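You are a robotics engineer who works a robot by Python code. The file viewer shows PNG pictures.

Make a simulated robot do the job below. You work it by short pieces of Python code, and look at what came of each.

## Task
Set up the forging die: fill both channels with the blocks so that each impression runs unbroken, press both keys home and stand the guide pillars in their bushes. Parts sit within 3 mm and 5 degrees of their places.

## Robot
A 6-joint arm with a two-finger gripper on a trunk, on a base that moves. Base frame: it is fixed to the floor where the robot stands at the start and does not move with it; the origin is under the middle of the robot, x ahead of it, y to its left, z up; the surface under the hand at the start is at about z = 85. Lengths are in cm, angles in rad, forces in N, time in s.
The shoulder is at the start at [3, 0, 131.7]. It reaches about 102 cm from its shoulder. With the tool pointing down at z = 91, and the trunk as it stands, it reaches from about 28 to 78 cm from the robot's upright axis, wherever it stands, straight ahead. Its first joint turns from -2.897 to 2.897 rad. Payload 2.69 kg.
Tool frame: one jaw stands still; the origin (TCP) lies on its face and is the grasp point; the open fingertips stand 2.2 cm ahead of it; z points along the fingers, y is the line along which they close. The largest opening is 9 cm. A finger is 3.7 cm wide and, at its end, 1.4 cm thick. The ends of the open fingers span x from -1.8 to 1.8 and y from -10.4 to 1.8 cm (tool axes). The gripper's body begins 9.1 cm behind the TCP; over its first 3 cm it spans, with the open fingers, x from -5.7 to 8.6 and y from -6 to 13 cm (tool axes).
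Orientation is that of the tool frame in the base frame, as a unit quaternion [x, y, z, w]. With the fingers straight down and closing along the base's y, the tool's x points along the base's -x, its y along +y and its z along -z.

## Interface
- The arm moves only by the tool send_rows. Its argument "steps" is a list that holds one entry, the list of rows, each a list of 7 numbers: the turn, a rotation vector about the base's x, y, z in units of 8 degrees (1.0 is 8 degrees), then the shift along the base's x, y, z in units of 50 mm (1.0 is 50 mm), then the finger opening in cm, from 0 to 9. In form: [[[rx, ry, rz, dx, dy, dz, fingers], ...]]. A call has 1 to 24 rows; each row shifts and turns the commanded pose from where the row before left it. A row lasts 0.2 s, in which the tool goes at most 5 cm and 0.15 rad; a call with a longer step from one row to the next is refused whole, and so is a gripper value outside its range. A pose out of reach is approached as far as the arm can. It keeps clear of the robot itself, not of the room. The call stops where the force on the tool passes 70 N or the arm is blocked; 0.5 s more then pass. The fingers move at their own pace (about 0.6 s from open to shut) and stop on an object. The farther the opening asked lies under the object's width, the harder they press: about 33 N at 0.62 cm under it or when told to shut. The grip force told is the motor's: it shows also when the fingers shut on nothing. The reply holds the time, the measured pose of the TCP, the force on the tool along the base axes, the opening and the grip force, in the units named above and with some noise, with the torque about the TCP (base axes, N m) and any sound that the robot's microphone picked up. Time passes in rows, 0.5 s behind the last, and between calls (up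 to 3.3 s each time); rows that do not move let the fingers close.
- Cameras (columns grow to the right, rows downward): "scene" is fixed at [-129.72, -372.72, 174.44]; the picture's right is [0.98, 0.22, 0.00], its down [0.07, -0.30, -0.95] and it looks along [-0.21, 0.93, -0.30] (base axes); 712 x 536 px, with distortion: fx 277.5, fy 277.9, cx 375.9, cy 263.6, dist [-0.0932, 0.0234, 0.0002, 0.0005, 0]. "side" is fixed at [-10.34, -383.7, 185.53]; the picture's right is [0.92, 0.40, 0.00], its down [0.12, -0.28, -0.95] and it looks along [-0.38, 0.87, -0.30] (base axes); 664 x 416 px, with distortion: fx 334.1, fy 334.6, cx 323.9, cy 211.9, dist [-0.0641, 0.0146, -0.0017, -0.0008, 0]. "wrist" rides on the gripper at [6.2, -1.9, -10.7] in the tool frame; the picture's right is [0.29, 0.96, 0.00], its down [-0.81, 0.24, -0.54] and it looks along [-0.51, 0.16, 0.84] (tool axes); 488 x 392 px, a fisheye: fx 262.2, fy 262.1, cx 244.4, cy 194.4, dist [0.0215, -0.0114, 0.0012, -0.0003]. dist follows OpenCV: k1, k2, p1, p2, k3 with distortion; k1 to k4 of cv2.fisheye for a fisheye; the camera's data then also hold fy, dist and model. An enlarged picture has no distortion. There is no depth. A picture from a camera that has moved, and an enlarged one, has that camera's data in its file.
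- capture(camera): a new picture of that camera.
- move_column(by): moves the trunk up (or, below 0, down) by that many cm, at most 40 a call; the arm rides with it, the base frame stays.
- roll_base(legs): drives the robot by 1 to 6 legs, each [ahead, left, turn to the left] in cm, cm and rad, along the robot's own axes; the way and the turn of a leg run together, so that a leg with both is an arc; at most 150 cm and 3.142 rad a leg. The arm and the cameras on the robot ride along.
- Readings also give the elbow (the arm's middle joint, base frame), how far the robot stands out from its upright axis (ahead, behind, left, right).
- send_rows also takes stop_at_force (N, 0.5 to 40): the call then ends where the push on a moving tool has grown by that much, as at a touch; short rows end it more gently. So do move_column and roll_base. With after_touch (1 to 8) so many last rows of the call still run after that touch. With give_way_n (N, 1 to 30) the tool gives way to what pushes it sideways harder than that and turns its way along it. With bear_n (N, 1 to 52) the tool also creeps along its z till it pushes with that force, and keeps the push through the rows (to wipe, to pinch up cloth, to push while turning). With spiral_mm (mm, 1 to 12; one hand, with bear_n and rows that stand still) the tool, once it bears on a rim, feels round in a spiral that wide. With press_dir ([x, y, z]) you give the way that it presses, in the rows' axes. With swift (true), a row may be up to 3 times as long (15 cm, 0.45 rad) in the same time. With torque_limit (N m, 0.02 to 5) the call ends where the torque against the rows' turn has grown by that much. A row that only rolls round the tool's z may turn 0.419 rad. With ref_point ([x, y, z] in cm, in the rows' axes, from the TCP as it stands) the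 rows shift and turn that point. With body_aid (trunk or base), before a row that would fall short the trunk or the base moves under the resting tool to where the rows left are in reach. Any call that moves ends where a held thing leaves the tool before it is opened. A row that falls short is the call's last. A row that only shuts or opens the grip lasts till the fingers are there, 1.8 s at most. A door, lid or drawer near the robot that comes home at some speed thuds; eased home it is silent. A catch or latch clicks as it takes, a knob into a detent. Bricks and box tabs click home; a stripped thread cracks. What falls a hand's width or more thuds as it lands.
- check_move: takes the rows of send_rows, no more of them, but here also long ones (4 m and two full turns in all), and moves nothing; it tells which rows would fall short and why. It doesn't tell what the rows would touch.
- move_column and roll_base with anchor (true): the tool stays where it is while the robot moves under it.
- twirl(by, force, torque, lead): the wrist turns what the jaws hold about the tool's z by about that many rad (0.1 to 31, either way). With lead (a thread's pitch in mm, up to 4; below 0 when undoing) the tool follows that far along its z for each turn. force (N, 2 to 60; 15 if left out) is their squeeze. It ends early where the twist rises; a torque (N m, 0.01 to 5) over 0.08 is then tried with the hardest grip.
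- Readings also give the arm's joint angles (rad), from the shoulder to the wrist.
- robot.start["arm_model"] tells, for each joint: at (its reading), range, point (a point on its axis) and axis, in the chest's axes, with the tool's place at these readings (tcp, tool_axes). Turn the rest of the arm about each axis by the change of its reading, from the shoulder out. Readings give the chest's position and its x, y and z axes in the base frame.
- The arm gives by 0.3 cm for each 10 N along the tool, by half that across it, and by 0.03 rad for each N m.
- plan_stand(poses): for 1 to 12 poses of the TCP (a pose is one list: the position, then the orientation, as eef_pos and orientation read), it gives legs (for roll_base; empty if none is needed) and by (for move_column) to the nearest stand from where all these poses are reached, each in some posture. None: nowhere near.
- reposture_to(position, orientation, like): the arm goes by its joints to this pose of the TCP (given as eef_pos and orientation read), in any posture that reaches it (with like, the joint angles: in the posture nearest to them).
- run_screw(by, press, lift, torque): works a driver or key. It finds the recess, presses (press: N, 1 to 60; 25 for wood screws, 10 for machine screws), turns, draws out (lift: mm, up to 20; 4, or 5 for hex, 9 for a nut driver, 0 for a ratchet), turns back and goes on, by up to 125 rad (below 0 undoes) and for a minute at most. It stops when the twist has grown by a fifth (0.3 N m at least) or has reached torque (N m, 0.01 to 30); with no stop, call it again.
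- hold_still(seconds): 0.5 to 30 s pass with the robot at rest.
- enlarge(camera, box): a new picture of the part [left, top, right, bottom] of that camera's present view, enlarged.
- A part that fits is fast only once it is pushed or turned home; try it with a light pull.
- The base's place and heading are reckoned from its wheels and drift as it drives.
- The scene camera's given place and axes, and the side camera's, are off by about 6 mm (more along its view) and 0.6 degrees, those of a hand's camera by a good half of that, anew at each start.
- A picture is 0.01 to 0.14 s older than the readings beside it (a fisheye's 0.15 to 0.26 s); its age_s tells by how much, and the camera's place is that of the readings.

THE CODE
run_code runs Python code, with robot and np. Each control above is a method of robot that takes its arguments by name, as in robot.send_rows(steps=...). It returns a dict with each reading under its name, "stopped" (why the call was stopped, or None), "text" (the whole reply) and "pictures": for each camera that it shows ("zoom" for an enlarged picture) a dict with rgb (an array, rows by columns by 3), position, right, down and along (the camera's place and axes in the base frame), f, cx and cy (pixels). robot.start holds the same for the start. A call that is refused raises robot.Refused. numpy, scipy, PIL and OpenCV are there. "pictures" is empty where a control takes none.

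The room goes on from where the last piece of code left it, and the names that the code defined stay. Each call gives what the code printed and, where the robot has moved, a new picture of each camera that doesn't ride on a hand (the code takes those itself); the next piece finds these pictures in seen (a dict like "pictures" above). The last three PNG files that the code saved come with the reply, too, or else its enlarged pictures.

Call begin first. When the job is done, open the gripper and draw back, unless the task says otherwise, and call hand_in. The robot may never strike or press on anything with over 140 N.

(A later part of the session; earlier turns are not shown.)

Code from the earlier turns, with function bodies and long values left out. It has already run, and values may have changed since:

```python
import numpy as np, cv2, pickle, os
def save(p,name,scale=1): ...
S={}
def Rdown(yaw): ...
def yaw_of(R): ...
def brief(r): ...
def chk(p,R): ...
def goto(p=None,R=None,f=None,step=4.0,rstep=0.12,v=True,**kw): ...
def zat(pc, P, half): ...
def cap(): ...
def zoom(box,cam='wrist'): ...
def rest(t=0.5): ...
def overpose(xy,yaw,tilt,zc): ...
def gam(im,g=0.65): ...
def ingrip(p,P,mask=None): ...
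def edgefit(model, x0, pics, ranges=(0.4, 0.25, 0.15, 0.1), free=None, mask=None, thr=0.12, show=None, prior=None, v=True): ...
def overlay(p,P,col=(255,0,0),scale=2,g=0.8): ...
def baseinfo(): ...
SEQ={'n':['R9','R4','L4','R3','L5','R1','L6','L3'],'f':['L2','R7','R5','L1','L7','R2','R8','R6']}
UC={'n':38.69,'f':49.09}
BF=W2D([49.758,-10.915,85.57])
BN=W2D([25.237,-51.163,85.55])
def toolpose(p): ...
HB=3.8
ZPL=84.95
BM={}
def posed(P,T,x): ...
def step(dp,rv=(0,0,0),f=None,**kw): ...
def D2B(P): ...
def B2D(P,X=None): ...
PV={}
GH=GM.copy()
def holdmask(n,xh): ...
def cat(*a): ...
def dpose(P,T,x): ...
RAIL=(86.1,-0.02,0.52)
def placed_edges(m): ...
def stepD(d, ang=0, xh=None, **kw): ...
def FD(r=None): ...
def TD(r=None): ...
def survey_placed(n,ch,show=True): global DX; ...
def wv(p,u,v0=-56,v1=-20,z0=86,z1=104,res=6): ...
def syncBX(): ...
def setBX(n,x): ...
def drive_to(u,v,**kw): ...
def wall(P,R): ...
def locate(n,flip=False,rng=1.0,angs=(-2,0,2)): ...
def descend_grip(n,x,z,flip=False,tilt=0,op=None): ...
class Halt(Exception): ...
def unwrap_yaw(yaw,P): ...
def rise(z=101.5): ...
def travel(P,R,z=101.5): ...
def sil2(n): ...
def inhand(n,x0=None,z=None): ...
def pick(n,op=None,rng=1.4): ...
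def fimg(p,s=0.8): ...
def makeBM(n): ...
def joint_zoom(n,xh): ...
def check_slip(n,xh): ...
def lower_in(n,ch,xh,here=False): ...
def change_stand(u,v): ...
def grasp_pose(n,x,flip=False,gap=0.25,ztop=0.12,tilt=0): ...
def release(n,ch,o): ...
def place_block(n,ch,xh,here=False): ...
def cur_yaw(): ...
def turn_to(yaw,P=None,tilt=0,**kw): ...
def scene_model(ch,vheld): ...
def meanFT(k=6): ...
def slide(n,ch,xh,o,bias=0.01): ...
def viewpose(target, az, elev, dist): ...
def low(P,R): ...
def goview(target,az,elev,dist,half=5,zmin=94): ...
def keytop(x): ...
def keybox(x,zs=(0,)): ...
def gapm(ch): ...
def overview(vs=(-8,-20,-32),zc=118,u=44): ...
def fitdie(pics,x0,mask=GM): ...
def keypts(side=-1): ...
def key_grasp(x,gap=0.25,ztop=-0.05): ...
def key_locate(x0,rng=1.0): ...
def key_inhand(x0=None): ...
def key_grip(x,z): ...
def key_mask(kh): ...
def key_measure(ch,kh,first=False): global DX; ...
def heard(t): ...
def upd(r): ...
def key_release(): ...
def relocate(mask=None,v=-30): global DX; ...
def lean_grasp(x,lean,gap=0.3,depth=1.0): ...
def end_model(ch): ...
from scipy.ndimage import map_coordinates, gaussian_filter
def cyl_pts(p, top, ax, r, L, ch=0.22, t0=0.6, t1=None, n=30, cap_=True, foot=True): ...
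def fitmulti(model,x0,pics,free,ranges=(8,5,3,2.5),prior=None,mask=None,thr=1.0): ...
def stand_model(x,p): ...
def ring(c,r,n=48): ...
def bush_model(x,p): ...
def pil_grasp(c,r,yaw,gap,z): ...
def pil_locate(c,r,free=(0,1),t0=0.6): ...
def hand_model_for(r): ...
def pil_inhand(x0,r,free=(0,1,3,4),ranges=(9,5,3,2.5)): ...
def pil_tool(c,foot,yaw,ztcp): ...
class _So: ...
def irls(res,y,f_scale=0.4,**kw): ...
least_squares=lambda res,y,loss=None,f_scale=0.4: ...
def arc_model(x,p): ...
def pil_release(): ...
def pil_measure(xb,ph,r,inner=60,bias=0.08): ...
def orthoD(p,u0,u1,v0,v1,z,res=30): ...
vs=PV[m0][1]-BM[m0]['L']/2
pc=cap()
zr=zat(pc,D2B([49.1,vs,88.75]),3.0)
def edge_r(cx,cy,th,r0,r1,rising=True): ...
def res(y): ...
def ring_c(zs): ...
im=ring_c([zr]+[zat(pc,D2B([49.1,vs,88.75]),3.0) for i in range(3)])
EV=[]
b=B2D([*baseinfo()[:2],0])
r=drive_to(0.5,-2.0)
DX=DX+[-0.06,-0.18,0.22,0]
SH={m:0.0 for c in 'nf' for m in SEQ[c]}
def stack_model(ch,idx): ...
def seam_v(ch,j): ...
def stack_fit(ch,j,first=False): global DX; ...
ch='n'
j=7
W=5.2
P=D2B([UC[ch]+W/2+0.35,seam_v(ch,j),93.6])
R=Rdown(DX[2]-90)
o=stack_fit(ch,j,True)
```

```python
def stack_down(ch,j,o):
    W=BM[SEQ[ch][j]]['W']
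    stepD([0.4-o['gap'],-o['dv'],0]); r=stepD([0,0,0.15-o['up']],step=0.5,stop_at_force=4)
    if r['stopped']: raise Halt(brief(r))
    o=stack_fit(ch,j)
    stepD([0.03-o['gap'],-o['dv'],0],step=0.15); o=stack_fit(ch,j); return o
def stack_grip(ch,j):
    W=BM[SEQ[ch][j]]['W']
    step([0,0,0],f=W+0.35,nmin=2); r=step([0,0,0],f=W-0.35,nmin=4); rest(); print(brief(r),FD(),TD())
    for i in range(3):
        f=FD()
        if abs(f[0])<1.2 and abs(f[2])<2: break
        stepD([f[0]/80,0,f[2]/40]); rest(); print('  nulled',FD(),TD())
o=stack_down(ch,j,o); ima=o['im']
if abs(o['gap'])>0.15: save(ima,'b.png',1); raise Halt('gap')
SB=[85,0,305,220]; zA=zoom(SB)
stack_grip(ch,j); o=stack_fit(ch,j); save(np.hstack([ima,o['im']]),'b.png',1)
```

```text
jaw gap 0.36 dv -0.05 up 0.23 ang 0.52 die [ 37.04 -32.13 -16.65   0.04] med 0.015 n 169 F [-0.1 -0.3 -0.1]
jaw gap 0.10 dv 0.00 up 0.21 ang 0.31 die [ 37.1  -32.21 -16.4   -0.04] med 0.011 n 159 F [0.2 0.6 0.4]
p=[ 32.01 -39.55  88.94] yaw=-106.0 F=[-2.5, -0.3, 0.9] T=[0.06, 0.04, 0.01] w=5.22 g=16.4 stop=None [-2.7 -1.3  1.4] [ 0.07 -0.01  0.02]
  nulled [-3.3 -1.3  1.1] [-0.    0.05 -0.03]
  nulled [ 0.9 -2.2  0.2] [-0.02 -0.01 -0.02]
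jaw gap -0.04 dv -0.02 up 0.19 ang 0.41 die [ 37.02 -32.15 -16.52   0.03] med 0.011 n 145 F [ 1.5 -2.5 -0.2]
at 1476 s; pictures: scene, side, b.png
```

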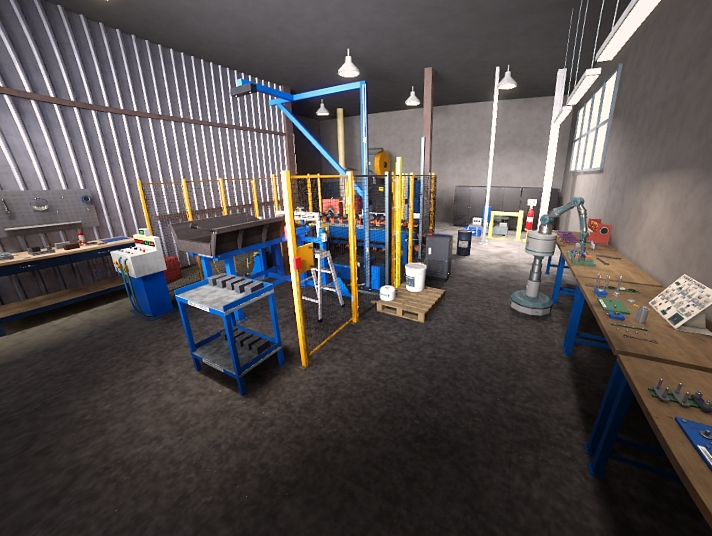

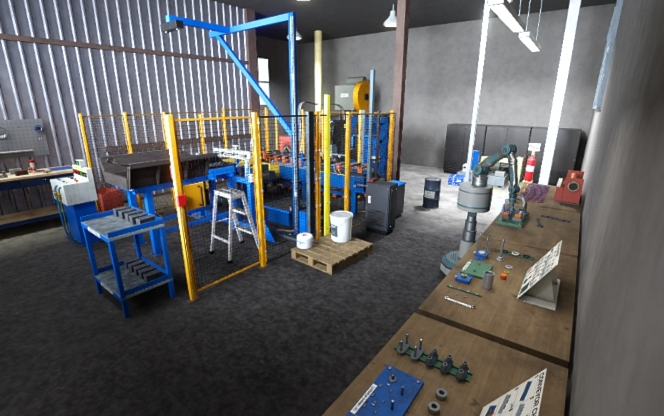

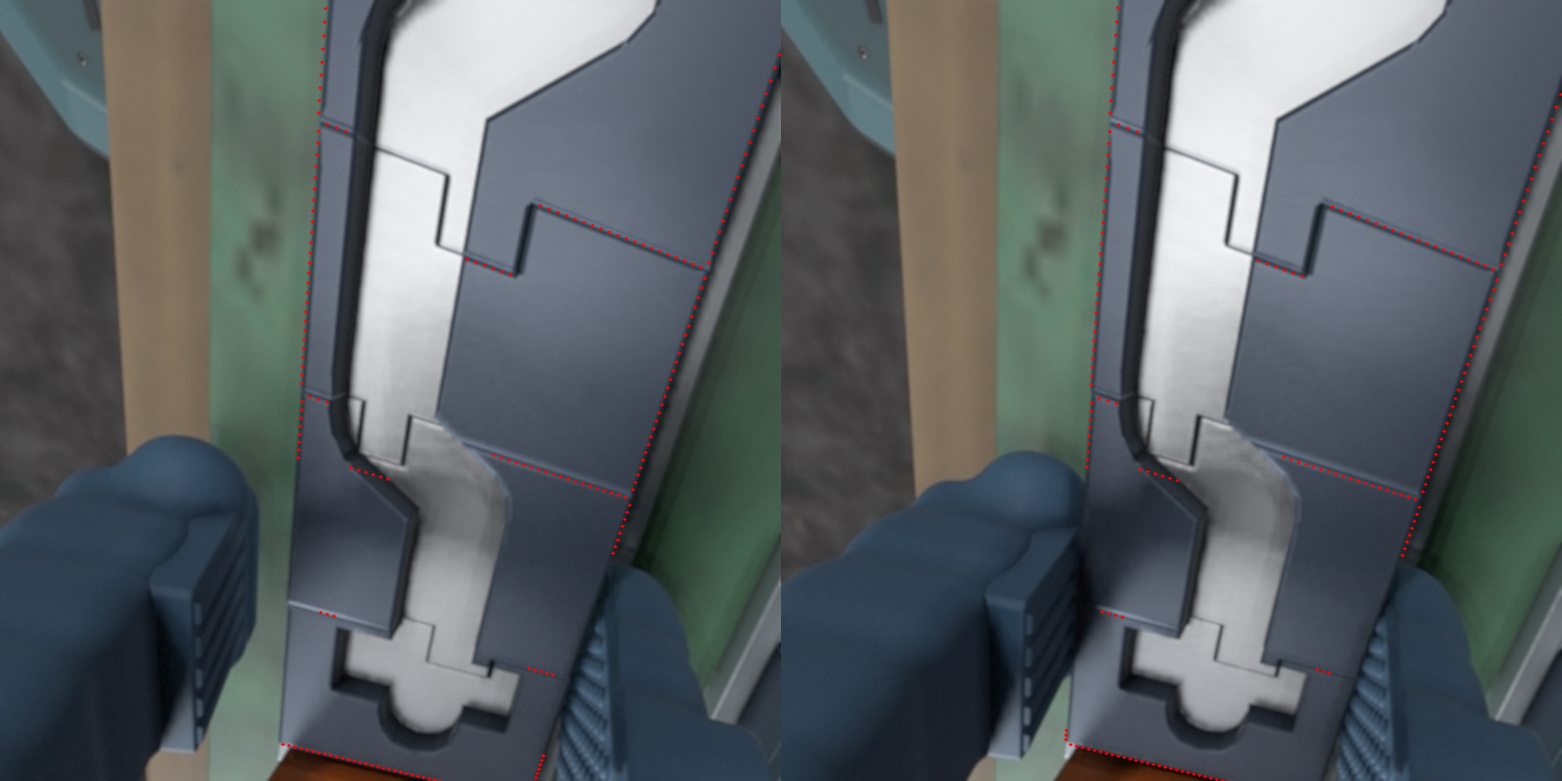

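```python
def region_shift(zA,zB,u0,u1,v0,v1,res=80):
    def prep(z_):
        g=orthoD(dict(zA,rgb=z_['rgb']),u0,u1,v0,v1,88.6,res).astype(np.float32).mean(2); g=np.log(g+10)
        return (gaussian_filter(g,1.2)-gaussian_filter(g,6)).astype(np.float32)
    A,B=prep(zA),prep(zB); m=30; c=cv2.matchTemplate(B,A[m:-m,m:-m],cv2.TM_CCOEFF_NORMED); i,k=np.unravel_index(c[1:-1,1:-1].argmax(),(c.shape[0]-2,c.shape[1]-2)); i+=1;k+=1
    sub=lambda a,b,d:(a-d)/(2*(a-2*b+d))
    return np.array([-(i+sub(c[i-1,k],c[i,k],c[i+1,k])-m)/res,-(k+sub(c[i,k-1],c[i,k],c[i,k+1])-m)/res]),c[i,k]
def opened(ch,j,zA):
    zB=zoom(SB); s=seam_v(ch,j-1); u=UC[ch]; h=BM[SEQ[ch][j]]['W']/2
    a,ca=region_shift(zA,zB,u-h+0.1,u+h-0.1,s+0.1,s+4.3); b,cb=region_shift(zA,zB,u-h+0.2,u+h-0.5,s-5.6,s-0.9)
    print('   fixed',np.round(a,3),'held',np.round(b,3),'ncc %.2f %.2f'%(ca,cb),'=> opened %.3f, sideways %.3f'%(a[1]-b[1],b[0]-a[0]),'F',FD())
    return a[1]-b[1],zB
def ease(ch,j,zA,goal):
    g,zB=opened(ch,j,zA)
    for i in range(12):
        if g>goal-0.02: break
        f=FD()
        if f[1]>10: print('too stiff'); break
        stepD([np.clip(f[0]/150,-0.02,0.02),-min(0.05,max(0.025,goal-g)),0]); rest(); g,zB=opened(ch,j,zA)
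    return g,zB
g,zB=ease(ch,j,zA,0.16)
save(np.hstack([gam(z_['rgb'],0.75) for z_ in (zA,zB)]),'b.png',1.6)
```

```text
fixed [0.107 0.034] held [0.122 0.056] ncc 0.97 0.94 => opened -0.022, sideways 0.015 F [ 1.5 -2.5 -0.2]
   fixed [0.105 0.033] held [0.122 0.057] ncc 0.98 0.94 => opened -0.024, sideways 0.016 F [-1.8 -1.8  0.7]
   fixed [0.104 0.034] held [0.122 0.057] ncc 0.98 0.95 => opened -0.023, sideways 0.018 F [0.2 0.4 0.3]
   fixed [0.081 0.079] held [0.123 0.065] ncc 0.96 0.94 => opened 0.014, sideways 0.042 F [0.1 2.7 0.2]
   fixed [0.084 0.146] held [0.127 0.072] ncc 0.96 0.93 => opened 0.074, sideways 0.043 F [-1.   1.8  0.1]
   fixed [0.092 0.201] held [0.129 0.076] ncc 0.96 0.93 => opened 0.125, sideways 0.036 F [-1.3  1.9  0.3]
   fixed [0.092 0.22 ] held [0.13  0.076] ncc 0.95 0.92 => opened 0.143, sideways 0.038 F [-1.4  1.8 -0.1]
at 1481 s; pictures: scene, side, b.png
```

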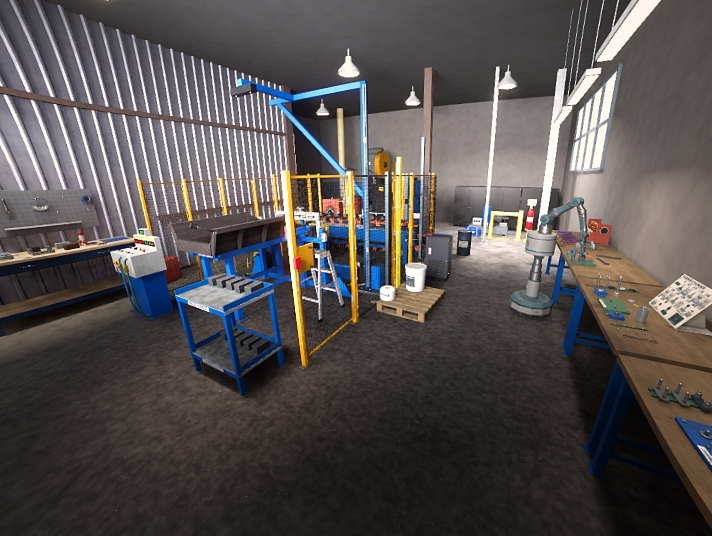

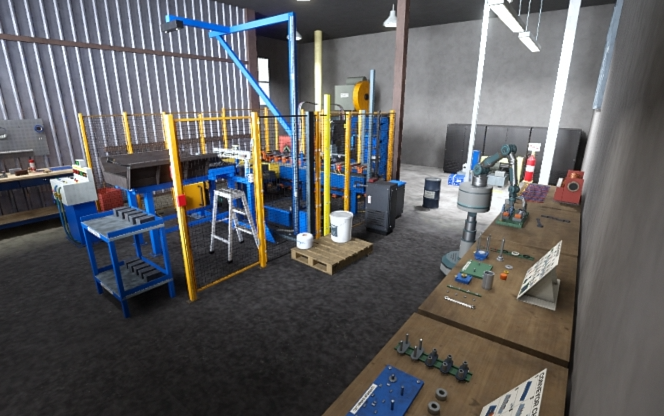

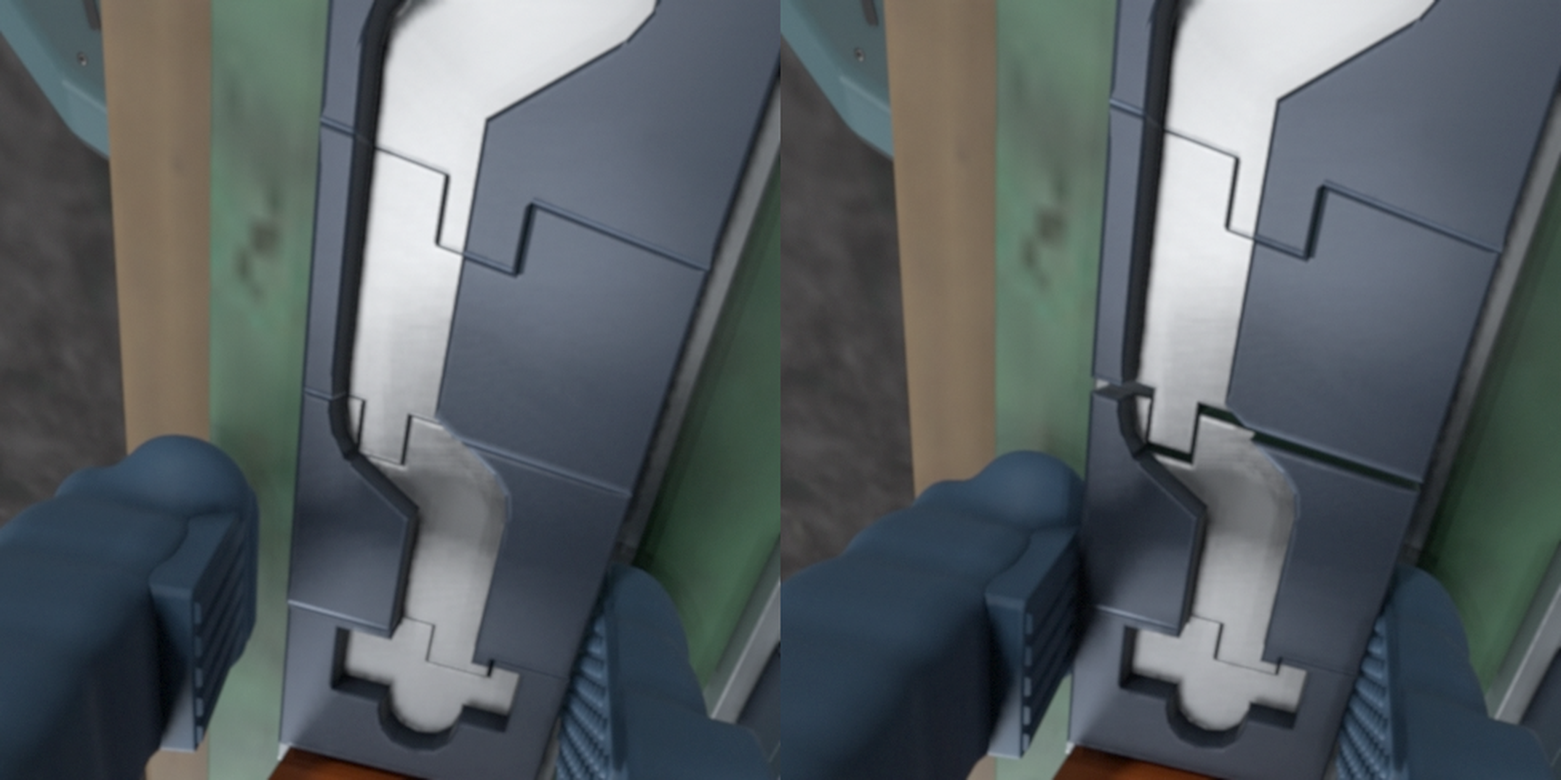

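```python
def stack_release(ch,j):
    W=BM[SEQ[ch][j]]['W']; f=FD(); stepD([f[0]/100,f[1]/100,0])
    step([0,0,0],f=W+1.0,nmin=3); stepD([0.35,0,0],step=0.2); r=stepD([0,0,4.7],step=0.8,stop_at_force=4)
    if r['stopped']: raise Halt(brief(r))
def nudge(ch,j,goal):
    W=BM[SEQ[ch][j]]['W']
    goto(D2B([UC[ch]+W/2+0.4,seam_v(ch,j),93.6]),Rdown(DX[2]-90),f=W+1.0,step=1.5,v=False,stop_at_force=5)
    o=stack_fit(ch,j,True)
    if edgefit.med>0.035 or abs(o['gap']-0.4)>0.45 or abs(o['dv'])>0.45: save(o['im'],'b.png',1); raise Halt('fit')
    o=stack_down(ch,j,o)
    if abs(o['gap'])>0.15: save(o['im'],'b.png',1); raise Halt('gap')
    zA=zoom(SB); stack_grip(ch,j); g,zB=ease(ch,j,zA,goal)
    stack_release(ch,j)
    for i in (j-1,j): SH[SEQ[ch][i]]+=g
    return np.hstack([gam(z_['rgb'],0.75) for z_ in (zA,zB)])
stack_release(ch,j); SH[SEQ['n'][6]]=SH[SEQ['n'][7]]=0.16
ima=nudge('n',5,0.11); save(ima,'b.png',1.5)
```

```text
jaw gap 0.35 dv 0.05 up 4.94 ang 0.22 die [ 37.01 -32.07 -16.67  -0.07] med 0.007 n 311 F [-0.1  0.3 -0.2]
jaw gap 0.40 dv -0.04 up 0.17 ang 0.13 die [ 37.02 -32.17 -16.57  -0.04] med 0.011 n 174 F [0.1 0.  0.2]
jaw gap 0.05 dv 0.02 up 0.10 ang -0.02 die [ 37.08 -32.17 -16.29  -0.13] med 0.013 n 153 F [-0.1  0.   0.4]
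p=[ 33.95 -32.99  88.83] yaw=-106.6 F=[0.4, 2.4, 1.5] T=[0.03, -0.02, -0.09] w=5.19 g=17.0 stop=None [-0.5  3.1  1.3] [ 0.08  0.04 -0.09]
   fixed [ 0.04  -0.096] held [ 0.081 -0.117] ncc 0.95 0.87 => opened 0.021, sideways 0.041 F [-0.5  3.1  1.3]
   fixed [ 0.042 -0.081] held [ 0.081 -0.117] ncc 0.95 0.88 => opened 0.036, sideways 0.039 F [-1.1  2.9  1.2]
   fixed [ 0.041 -0.044] held [ 0.081 -0.108] ncc 0.95 0.87 => opened 0.065, sideways 0.040 F [-0.4  3.2  1.2]
   fixed [0.04  0.022] held [ 0.081 -0.107] ncc 0.96 0.87 => opened 0.129, sideways 0.041 F [-1.   3.   1.4]
at 1504 s; pictures: scene, side, b.png
```

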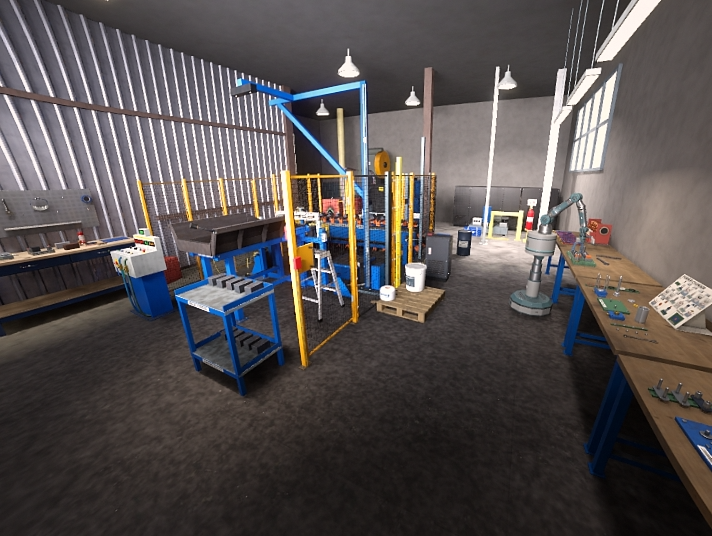

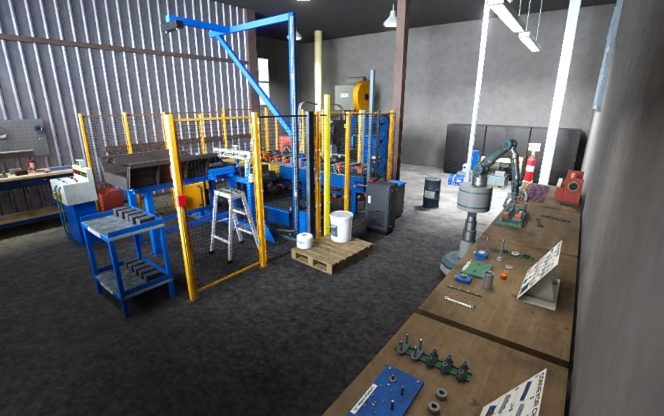

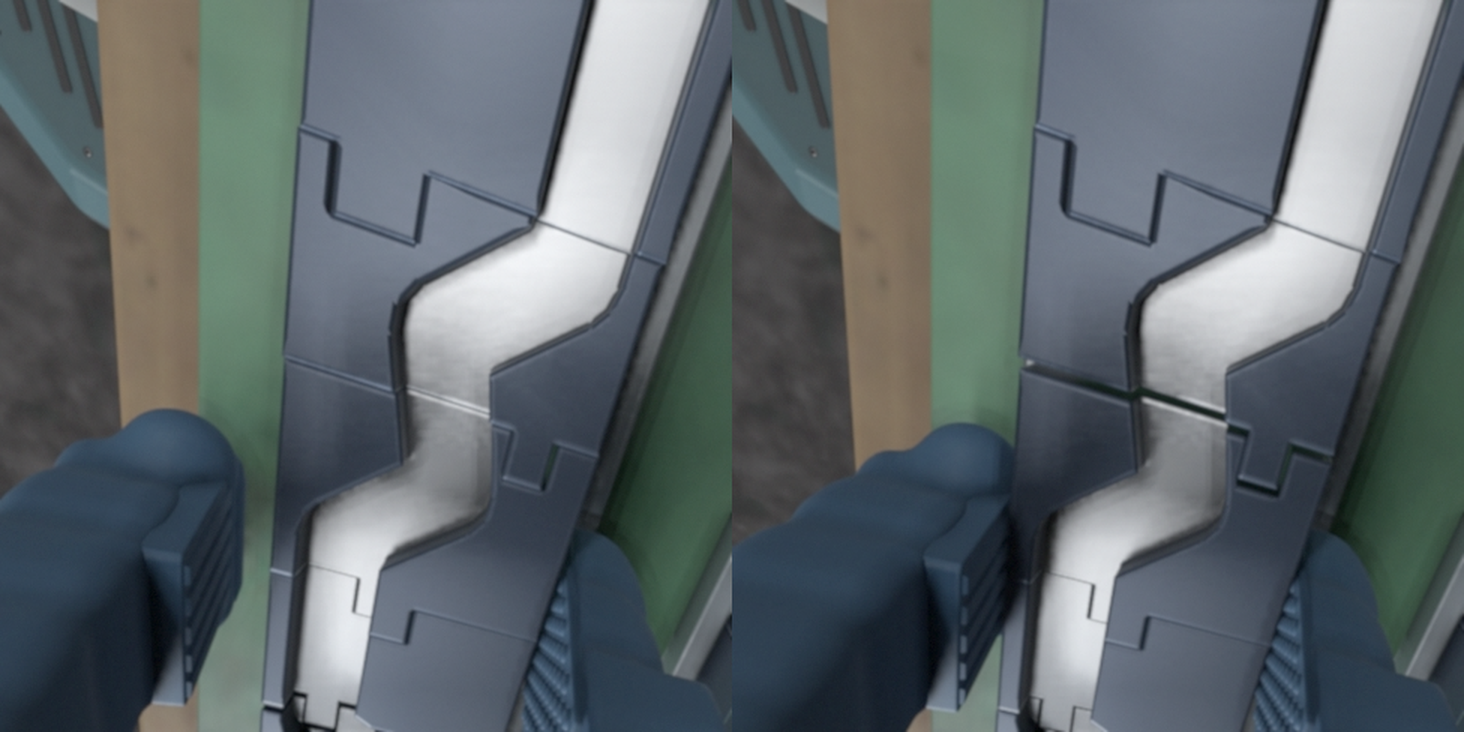

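```python
ima=nudge('n',3,0.065)
rise(99)
goto(D2B([UC['f']+2.9+0.4,seam_v('f',7),99]),Rdown(DX[2]-90),f=6.8,step=2.5,v=False)
imb=nudge('f',7,0.175)
save(np.vstack([ima,imb]),'b.png',1.3); print(SH)
```

```text
jaw gap 0.42 dv 0.02 up 4.70 ang 0.19 die [ 36.97 -32.18 -16.47  -0.12] med 0.010 n 322 F [-0.2  0.2  0.2]
jaw gap 0.46 dv 0.06 up 0.10 ang 0.18 die [ 37.06 -32.22 -16.4    0.  ] med 0.010 n 175 F [ 0.1 -0.1 -0. ]
jaw gap 0.01 dv -0.05 up 0.10 ang -0.14 die [ 37.11 -32.17 -16.05  -0.07] med 0.010 n 169 F [ 0.1 -0.1  0.3]
p=[ 35.76 -26.79  88.79] yaw=-106.4 F=[-3.4, -1.1, 0.0] T=[-0.08, -0.07, -0.01] w=5.21 g=16.3 stop=None [-2.6 -1.4  1.2] [-0.01 -0.14  0.01]
  nulled [-3.  -1.7  1.2] [-0.02 -0.12  0.03]
  nulled [ 0.2 -3.1  0.6] [-0.02 -0.07 -0.02]
   fixed [0.066 0.032] held [0.068 0.032] ncc 0.98 0.91 => opened -0.000, sideways 0.002 F [ 0.2 -3.1  0.6]
   fixed [0.066 0.032] held [0.068 0.032] ncc 0.98 0.91 => opened 0.000, sideways 0.002 F [ 0.7 -0.2  0.2]
   fixed [0.065 0.033] held [0.068 0.032] ncc 0.98 0.91 => opened 0.001, sideways 0.003 F [0.8 1.  0. ]
   fixed [0.06  0.089] held [0.068 0.036] ncc 0.98 0.91 => opened 0.052, sideways 0.008 F [-0.2  1.8  0.1]
jaw gap 0.66 dv 0.32 up 4.70 ang 1.17 die [ 37.05 -32.12 -16.98  -0.02] med 0.015 n 249 F [ 0.3 -0.4  0. ]
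jaw gap 0.35 dv -0.03 up 0.38 ang 0.73 die [ 37.04 -32.28 -16.59   0.09] med 0.017 n 166 F [ 0.4  0.  -0.1]
jaw gap 0.04 dv 0.04 up 0.31 ang 0.81 die [ 36.91 -32.23 -16.62   0.  ] med 0.015 n 160 F [ 0.3 -0.1  0.4]
p=[ 42.28 -42.    89.1 ] yaw=-105.8 F=[1.3, 1.0, 0.0] T=[-0.02, 0.21, -0.04] w=5.83 g=19.1 stop=None [ 1.7  1.2 -0. ] [-0.05  0.18 -0.04]
  nulled [-1.   0.   1.1] [-0.1   0.08 -0.04]
   fixed [0.024 0.033] held [0.052 0.013] ncc 0.99 0.94 => opened 0.020, sideways 0.028 F [-1.   0.   1.1]
   fixed [0.001 0.053] held [0.052 0.013] ncc 0.99 0.94 => opened 0.040, sideways 0.051 F [-0.7  2.5  1.9]
   fixed [-0.009  0.078] held [0.053 0.014] ncc 0.98 0.94 => opened 0.064, sideways 0.062 F [-0.1  3.5 -0. ]
   fixed [-0.019  0.192] held [0.056 0.02 ] ncc 0.97 0.93 => opened 0.171, sideways 0.075 F [-1.   3.2 -0. ]
{'R9': 0.0, 'R4': 0.0, 'L4': np.float64(0.05226857028901577), 'R3': np.float64(0.05226857028901577), 'L5': np.float64(0.12898514121770857), 'R1': np.float64(0.12898514121770857), 'L6': 0.16, 'L3': 0.16, 'L2': 0.0, 'R7': 0.0, 'R5': 0.0, 'L1': 0.0, 'L7': 0.0, 'R2': 0.0, 'R8': np.float64(0.1714297257363796), 'R6': np.float64(0.1714297257363796)}
at 1546 s; pictures: scene, side, b.png
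```

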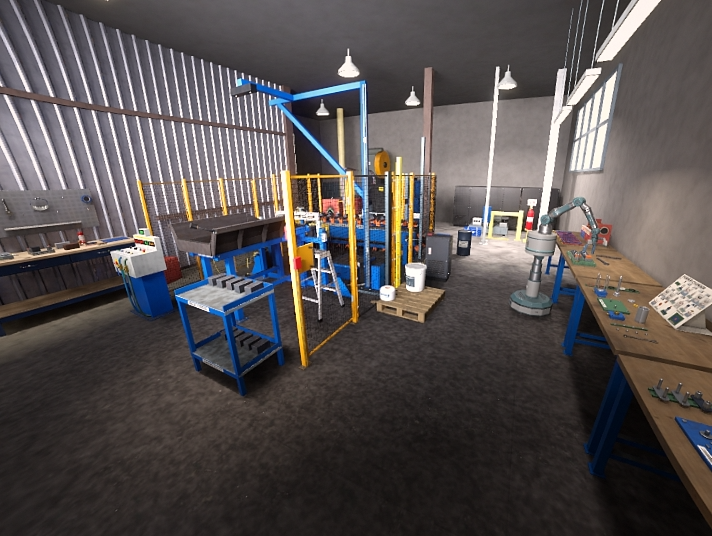

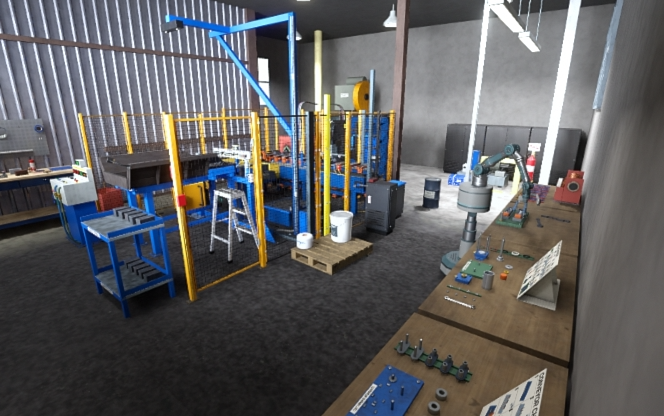

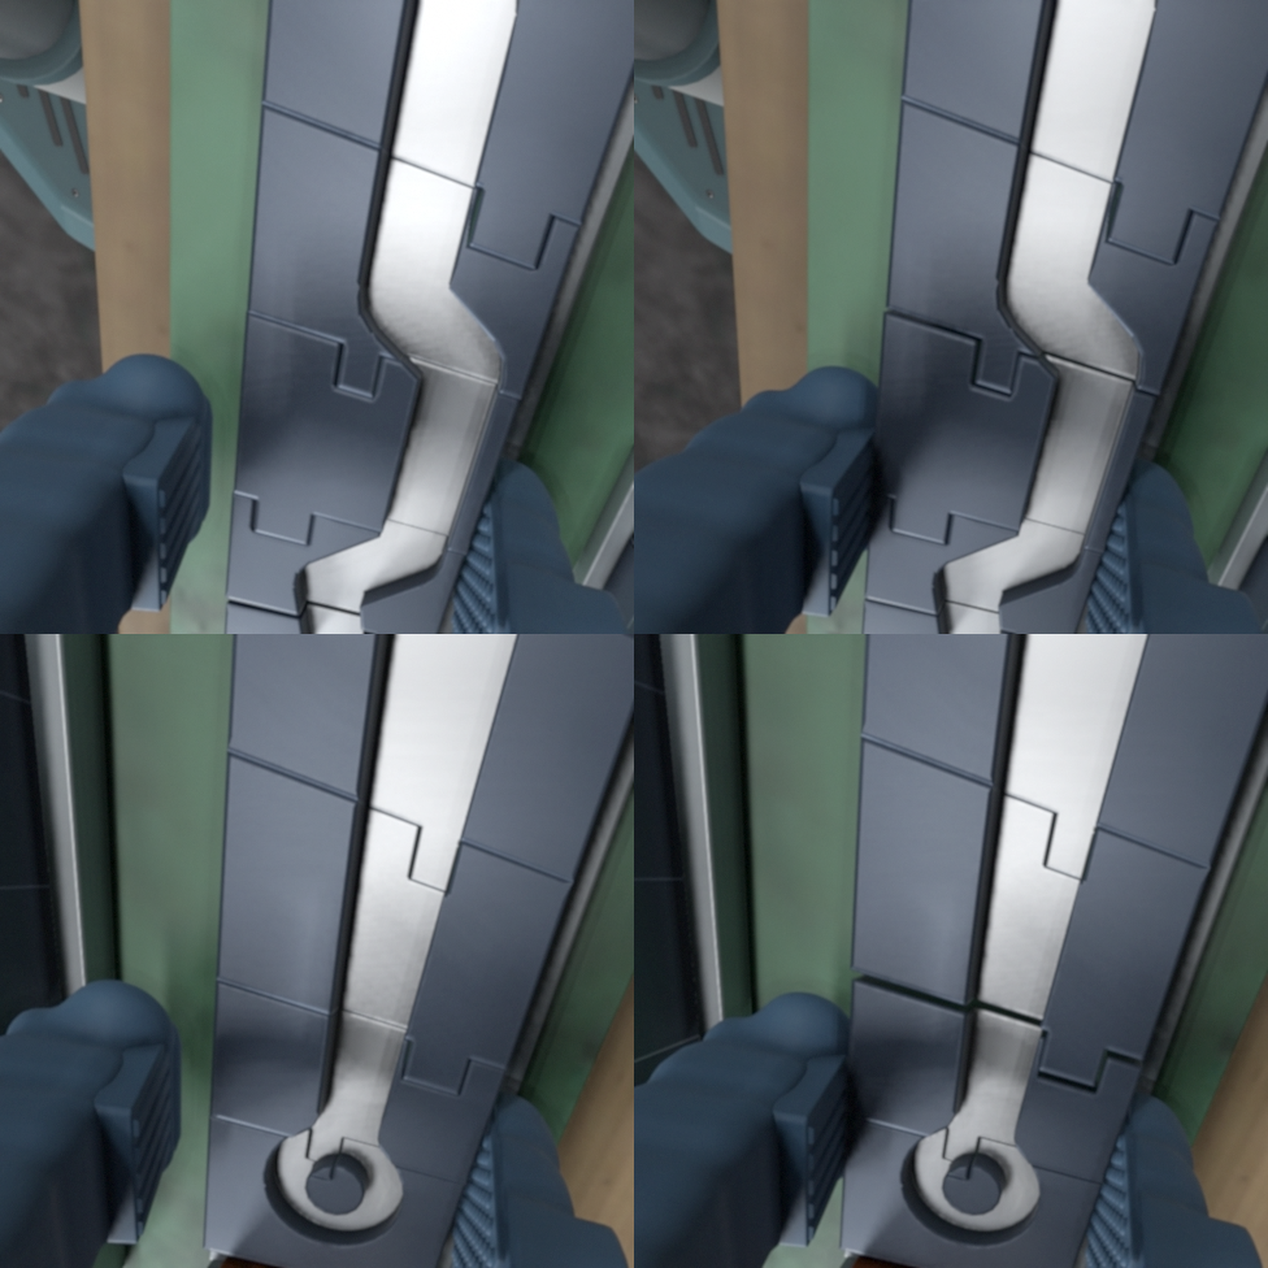

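```python
DX[2]=-16.45
ima=nudge('f',5,0.115)
DX[2]=-16.45
imb=nudge('f',3,0.065)
save(np.vstack([ima,imb]),'b.png',1.3); print({k:round(float(v),2) for k,v in SH.items()})
```

```text
jaw gap 0.32 dv 0.04 up 5.16 ang 0.66 die [ 37.08 -32.18 -16.7    0.03] med 0.018 n 300 F [0.  0.3 0.2]
jaw gap 0.36 dv 0.01 up -0.01 ang 0.75 die [ 37.04 -32.21 -16.83  -0.03] med 0.011 n 155 F [ 0.1  0.  -0.2]
jaw gap 0.02 dv 0.05 up -0.00 ang 0.41 die [ 37.1  -32.19 -16.57   0.06] med 0.010 n 148 F [-0.2 -0.4  0.4]
p=[ 44.12 -35.92  88.79] yaw=-106.1 F=[-3.0, -0.2, 0.0] T=[-0.04, 0.09, -0.07] w=5.89 g=19.7 stop=None [-1.8 -0.4  0.1] [-0.02 -0.07 -0.07]
  nulled [-2.5 -1.   0. ] [-0.09 -0.16 -0.06]
  nulled [-1.2  0.5  1.2] [ 0.05  0.21 -0.04]
  nulled [0.2 1.1 1.5] [ 0.02  0.17 -0.03]
   fixed [0.039 0.021] held [ 0.089 -0.013] ncc 0.99 0.97 => opened 0.033, sideways 0.050 F [0.2 1.1 1.5]
   fixed [0.042 0.025] held [ 0.089 -0.012] ncc 0.99 0.97 => opened 0.037, sideways 0.047 F [0.5 0.8 1.5]
   fixed [0.034 0.032] held [ 0.089 -0.012] ncc 0.98 0.97 => opened 0.044, sideways 0.054 F [-0.4  3.4  1.1]
   fixed [0.018 0.054] held [ 0.089 -0.013] ncc 0.97 0.97 => opened 0.066, sideways 0.070 F [0.  3.8 1.9]
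   fixed [0.039 0.16 ] held [ 0.09 -0.01] ncc 0.97 0.96 => opened 0.169, sideways 0.051 F [ 0.3  4.1 -0. ]
jaw gap 0.64 dv 0.06 up 4.93 ang 0.05 die [ 36.97 -32.16 -16.61  -0.08] med 0.014 n 273 F [ 0.3 -0.4 -0.3]
jaw gap 0.36 dv 0.01 up 0.09 ang -0.22 die [ 37.05 -32.29 -16.42  -0.17] med 0.017 n 141 F [0.1 0.3 0.4]
jaw gap -0.01 dv 0.04 up 0.13 ang -0.46 die [ 37.1  -32.25 -16.09  -0.09] med 0.013 n 129 F [-0.7  0.2 -0.2]
p=[ 46.12 -29.73  88.86] yaw=-106.3 F=[-2.2, -0.6, 1.4] T=[0.04, -0.06, 0.03] w=5.86 g=19.7 stop=None [-2.9 -0.8  1.3] [-0.02 -0.21  0.05]
  nulled [-0.4  0.3  1.1] [-0.11 -0.2  -0.09]
   fixed [0.065 0.051] held [0.072 0.069] ncc 0.98 0.98 => opened -0.017, sideways 0.007 F [-0.4  0.3  1.1]
   fixed [0.066 0.054] held [0.073 0.07 ] ncc 0.97 0.98 => opened -0.016, sideways 0.007 F [0.4 0.8 1.4]
   fixed [0.059 0.086] held [0.074 0.075] ncc 0.98 0.98 => opened 0.012, sideways 0.016 F [-0.4  3.2 -0.2]
   fixed [0.056 0.113] held [0.075 0.077] ncc 0.97 0.98 => opened 0.036, sideways 0.019 F [-0.6  2.4  0. ]
   fixed [0.056 0.141] held [0.076 0.079] ncc 0.97 0.98 => opened 0.062, sideways 0.020 F [-1.4  3.4  1.4]
{'R9': 0.0, 'R4': 0.0, 'L4': 0.05, 'R3': 0.05, 'L5': 0.13, 'R1': 0.13, 'L6': 0.16, 'L3': 0.16, 'L2': 0.0, 'R7': 0.0, 'R5': 0.06, 'L1': 0.06, 'L7': 0.17, 'R2': 0.17, 'R8': 0.17, 'R6': 0.17}
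at 1588 s; pictures: scene, side, b.png
```

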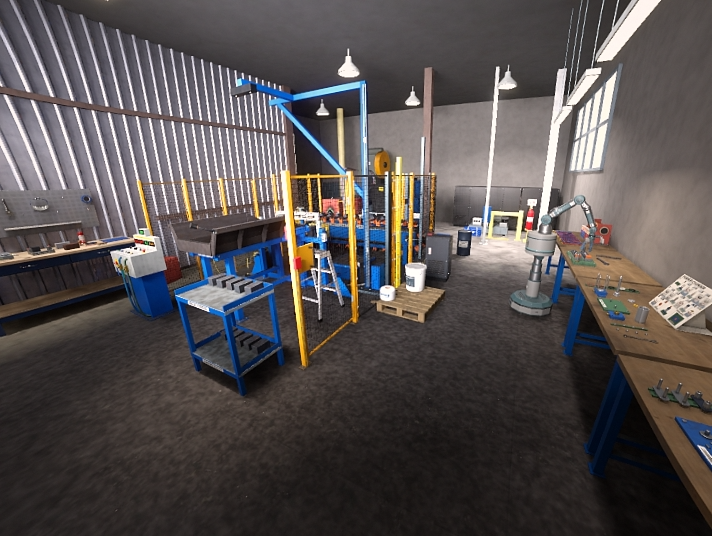

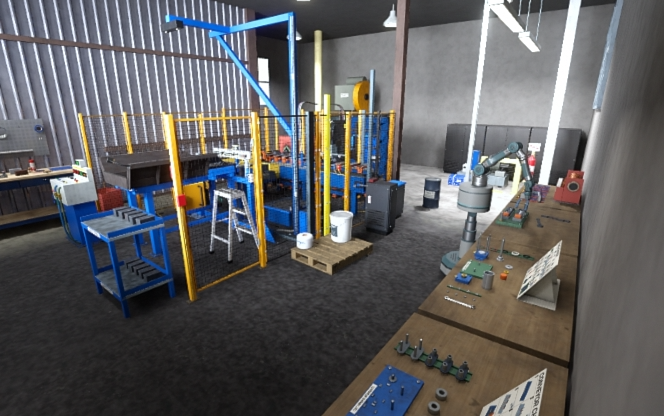

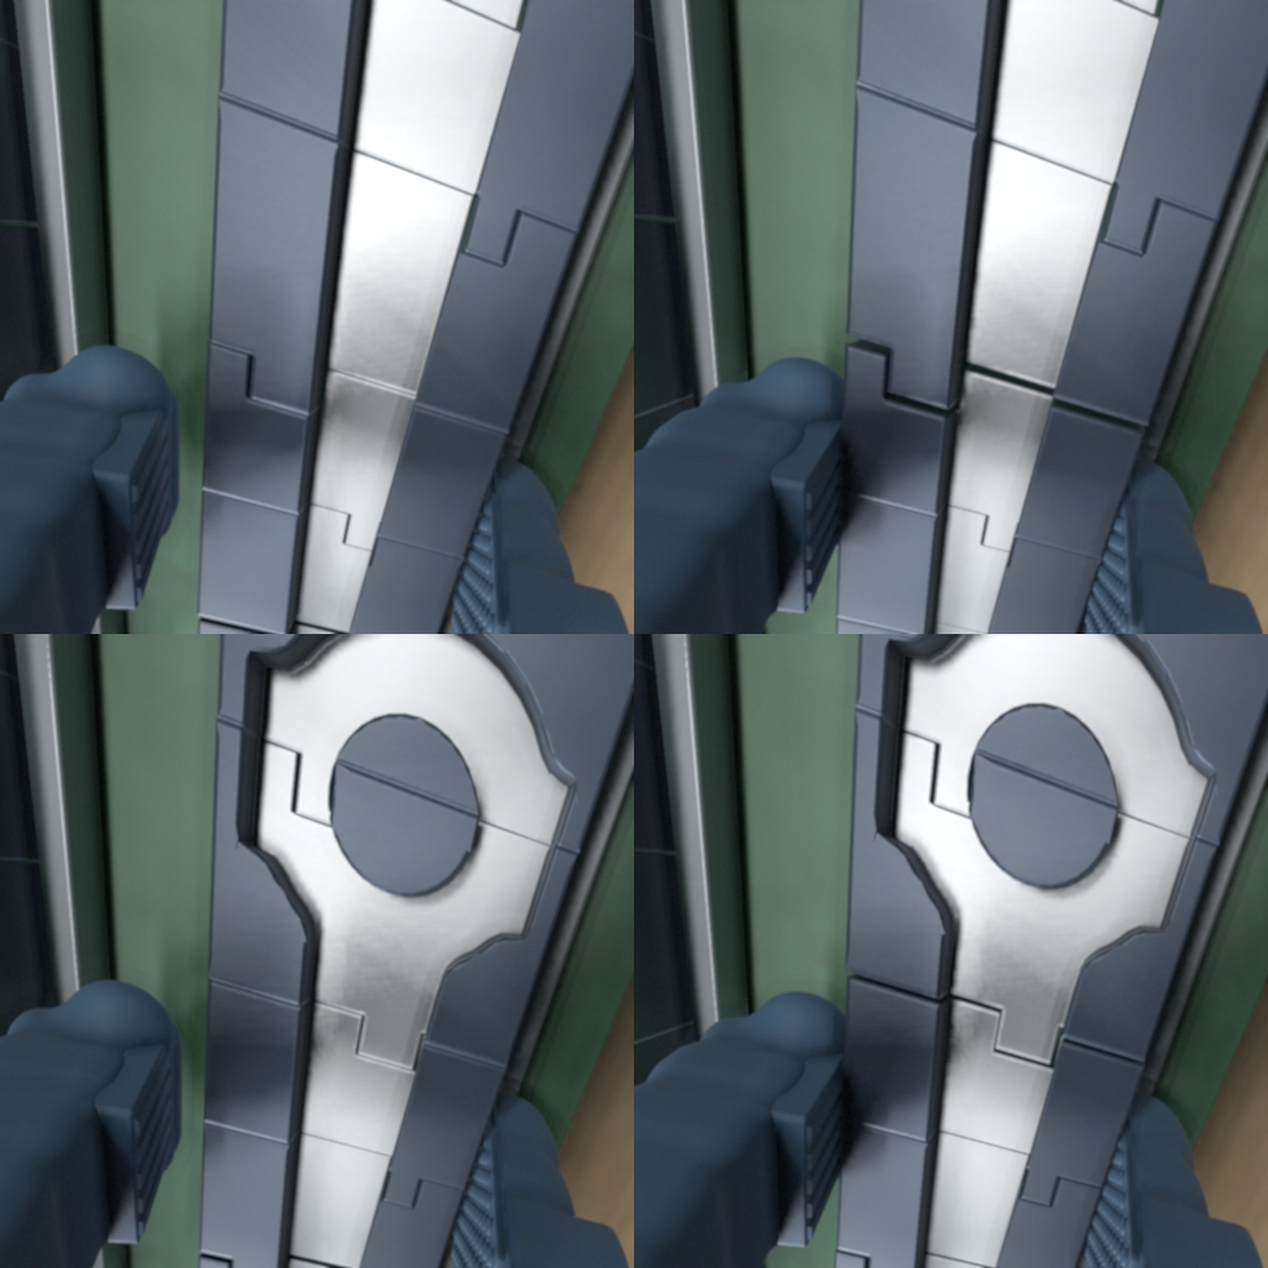

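```python
DX[2]=-16.45; DX[3]=0
rise(101); step([0,0,0],f=8.5,nmin=3); strips={}
for c,vv in (('f',(-8.5,-16.5,-24.5,-32.5)),('n',(-32.5,-24.5,-16.5,-8.5))):
    tl={}
    for v in vv:
        P,R=overpose(D2B([UC[c],v,0])[:2],DX[2]-90,10,113); 
        assert low(P,R)>97
        goto(P,R,step=2.5,v=False); rest(); pc=cap(); z_=zat(pc,D2B([UC[c],v,88.75]),5.6)
        tl[v]=gam(orthoD(z_,UC[c]-4,UC[c]+4,v-4,v+4,88.75,res=60),0.7)
    strips[c]=np.hstack([tl[v] for v in sorted(tl,reverse=True)])
save(np.vstack([strips['f'],strips['n']]),'b.png',1)
```

```text
at 1603 s; pictures: scene, side, b.png
```

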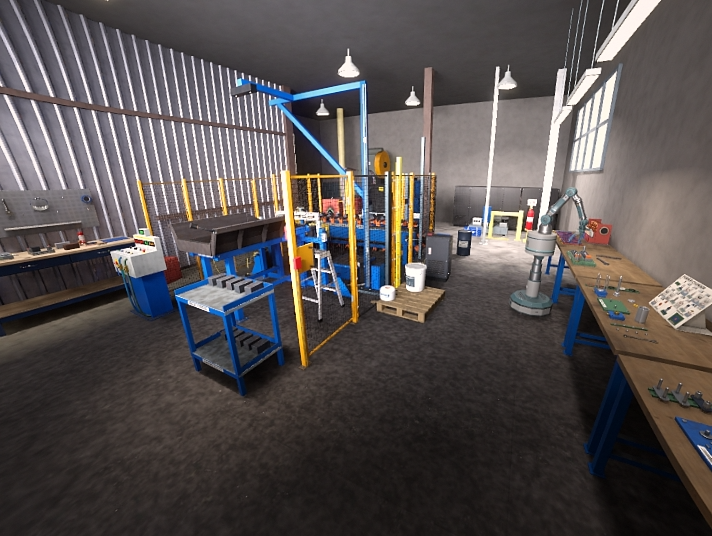

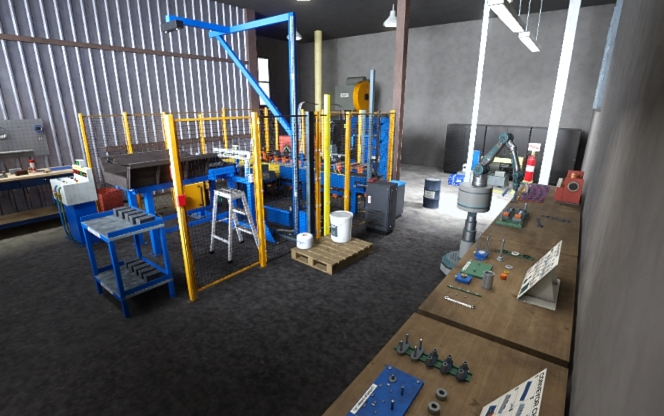

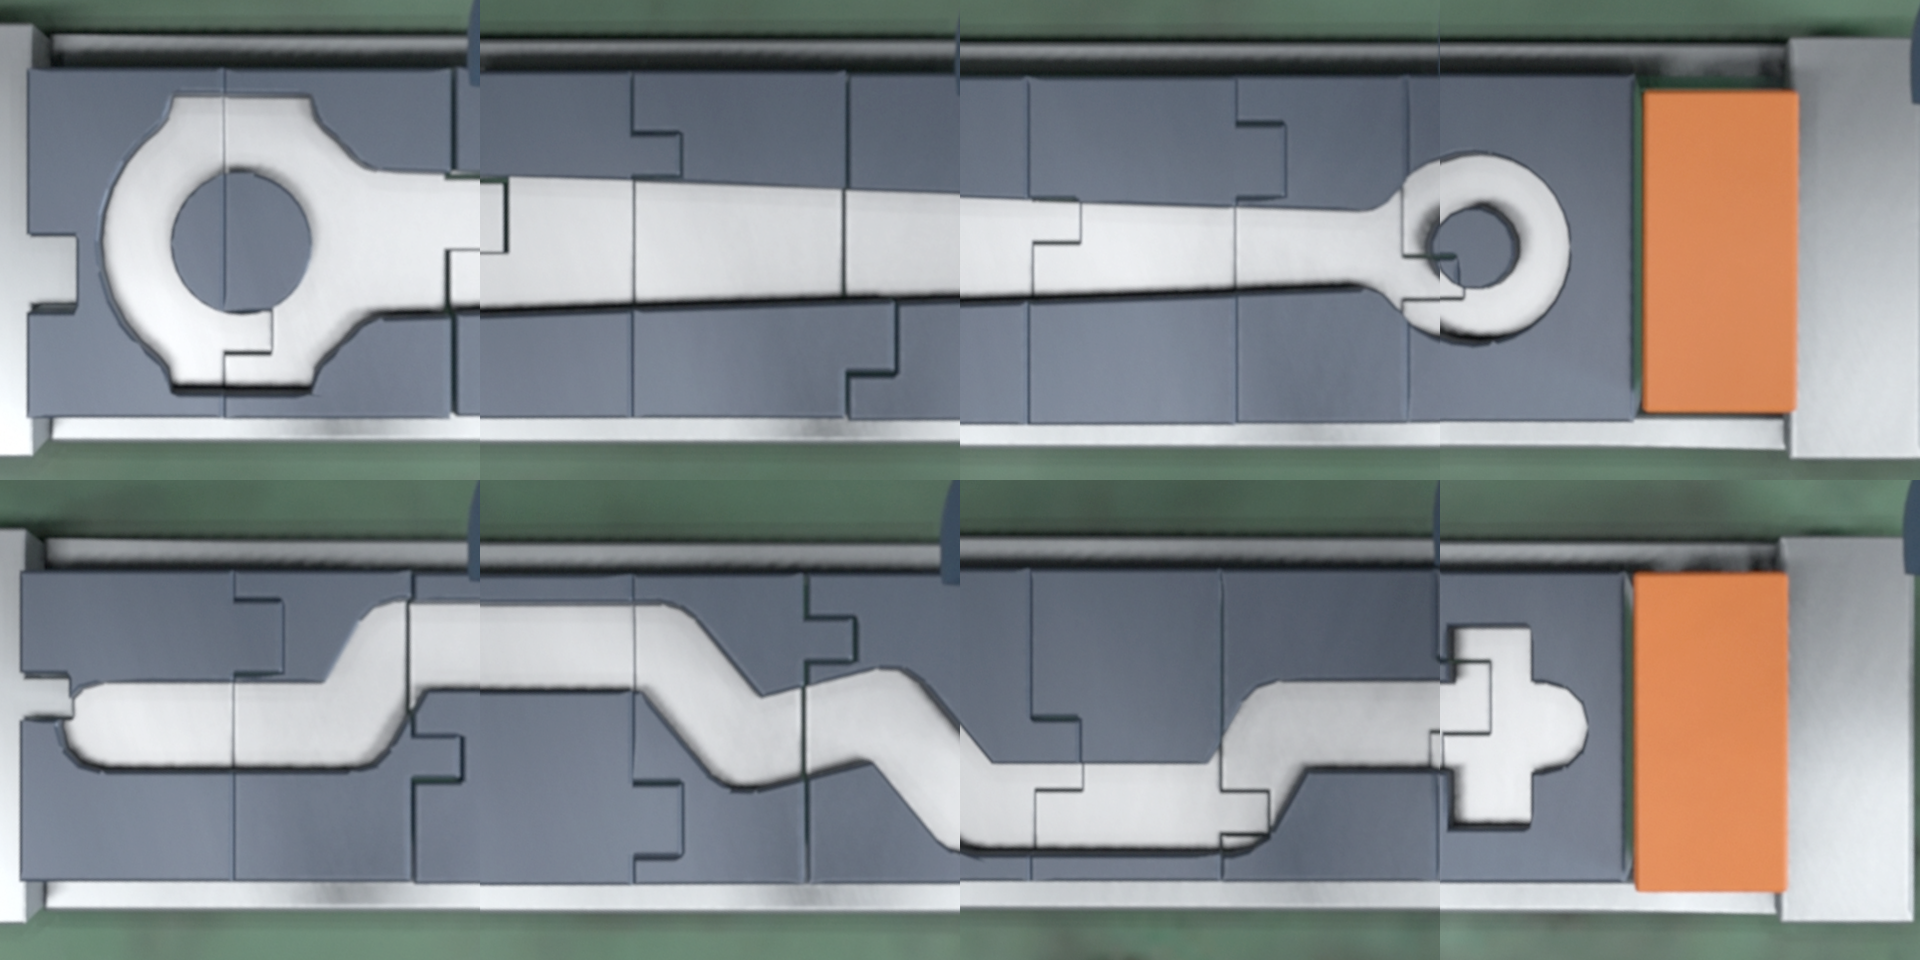

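```python
rise(108)
P,R=overpose(D2B([42,-21,0])[:2],DX[2],8,130); print(np.round(B2D(P),1),chk(P,R)['text'][:60])
travel(P,R,z=max(P[2],110)); goto(P,R,step=3); rest(); pc=cap()
def lean_model(x,p):
    top=np.array(x[:3]); foot=np.array([x[3],x[4],85.55]); ax=(foot-top)/np.linalg.norm(foot-top)
    return cat(cyl_pts(p,top,ax,x[5],8.15,ch=0.2,t0=0.6,t1=7.0,foot=False),)
ims=[]
for B_,r_ in ((BF,1.24),(BN,0.99)):
    c=D2B(B_); z_=zat(pc,np.r_[c[:2],89],6.5)
    x=fitmulti(lean_model,[c[0],c[1],93.7,c[0],c[1],r_],[z_],[0,1,3,4],ranges=(12,6,3),prior=lambda x:np.r_[(x[3:5]-c[:2])*5,(x[:2]-x[3:5])*2])
    print('top vs foot',np.round(x[:2]-x[3:5],2),'foot vs bush',np.round(x[3:5]-c[:2],2),fitmulti.med,fitmulti.n)
    ims.append(overlay(z_,lean_model(x,z_)[0],scale=1.3,g=0.75))
save(np.hstack(ims),'b.png',1); save(gam(pc['rgb'],0.8),'a.png',2.2); print(S['r']['text'][:260])
```

```text
[ 46.7 -19.5 118.5] every row is in reach
p=[ 40.05 -32.88 118.36] yaw=-15.7 F=[0.4, -0.1, 0.1] T=[0.03, 0.01, -0.01] w=8.46 g=0.1 stop=None
p=[ 39.71 -32.5  118.74] yaw=-16.4 F=[-0.3, -0.4, -0.1] T=[0.04, 0.01, -0.02] w=8.46 g=0.0 stop=None
top vs foot [-0.03 -0.01] foot vs bush [-0.17  0.18] 0.2316875935548441 79
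top vs foot [0.21 0.34] foot vs bush [-0.3  -0.09] 0.20915282430632298 80
time: 1610.5
eef_pos: [39.75, -32.5, 118.72]
orientation: [0.144, 0.987, -0.012, -0.071]
ft_force: [0.6, -0.1, -0.8]
mean force: [0.49, -0.06, -0.11]
wrist_torque: [0.0, 0.02, -0.02]
width: 8.46
grip_force: 0.2
joint angles: [0.614, 0.319, 0.0, 1.874, -0.101,
at 1610 s; pictures: scene, side, b.png, a.png
```

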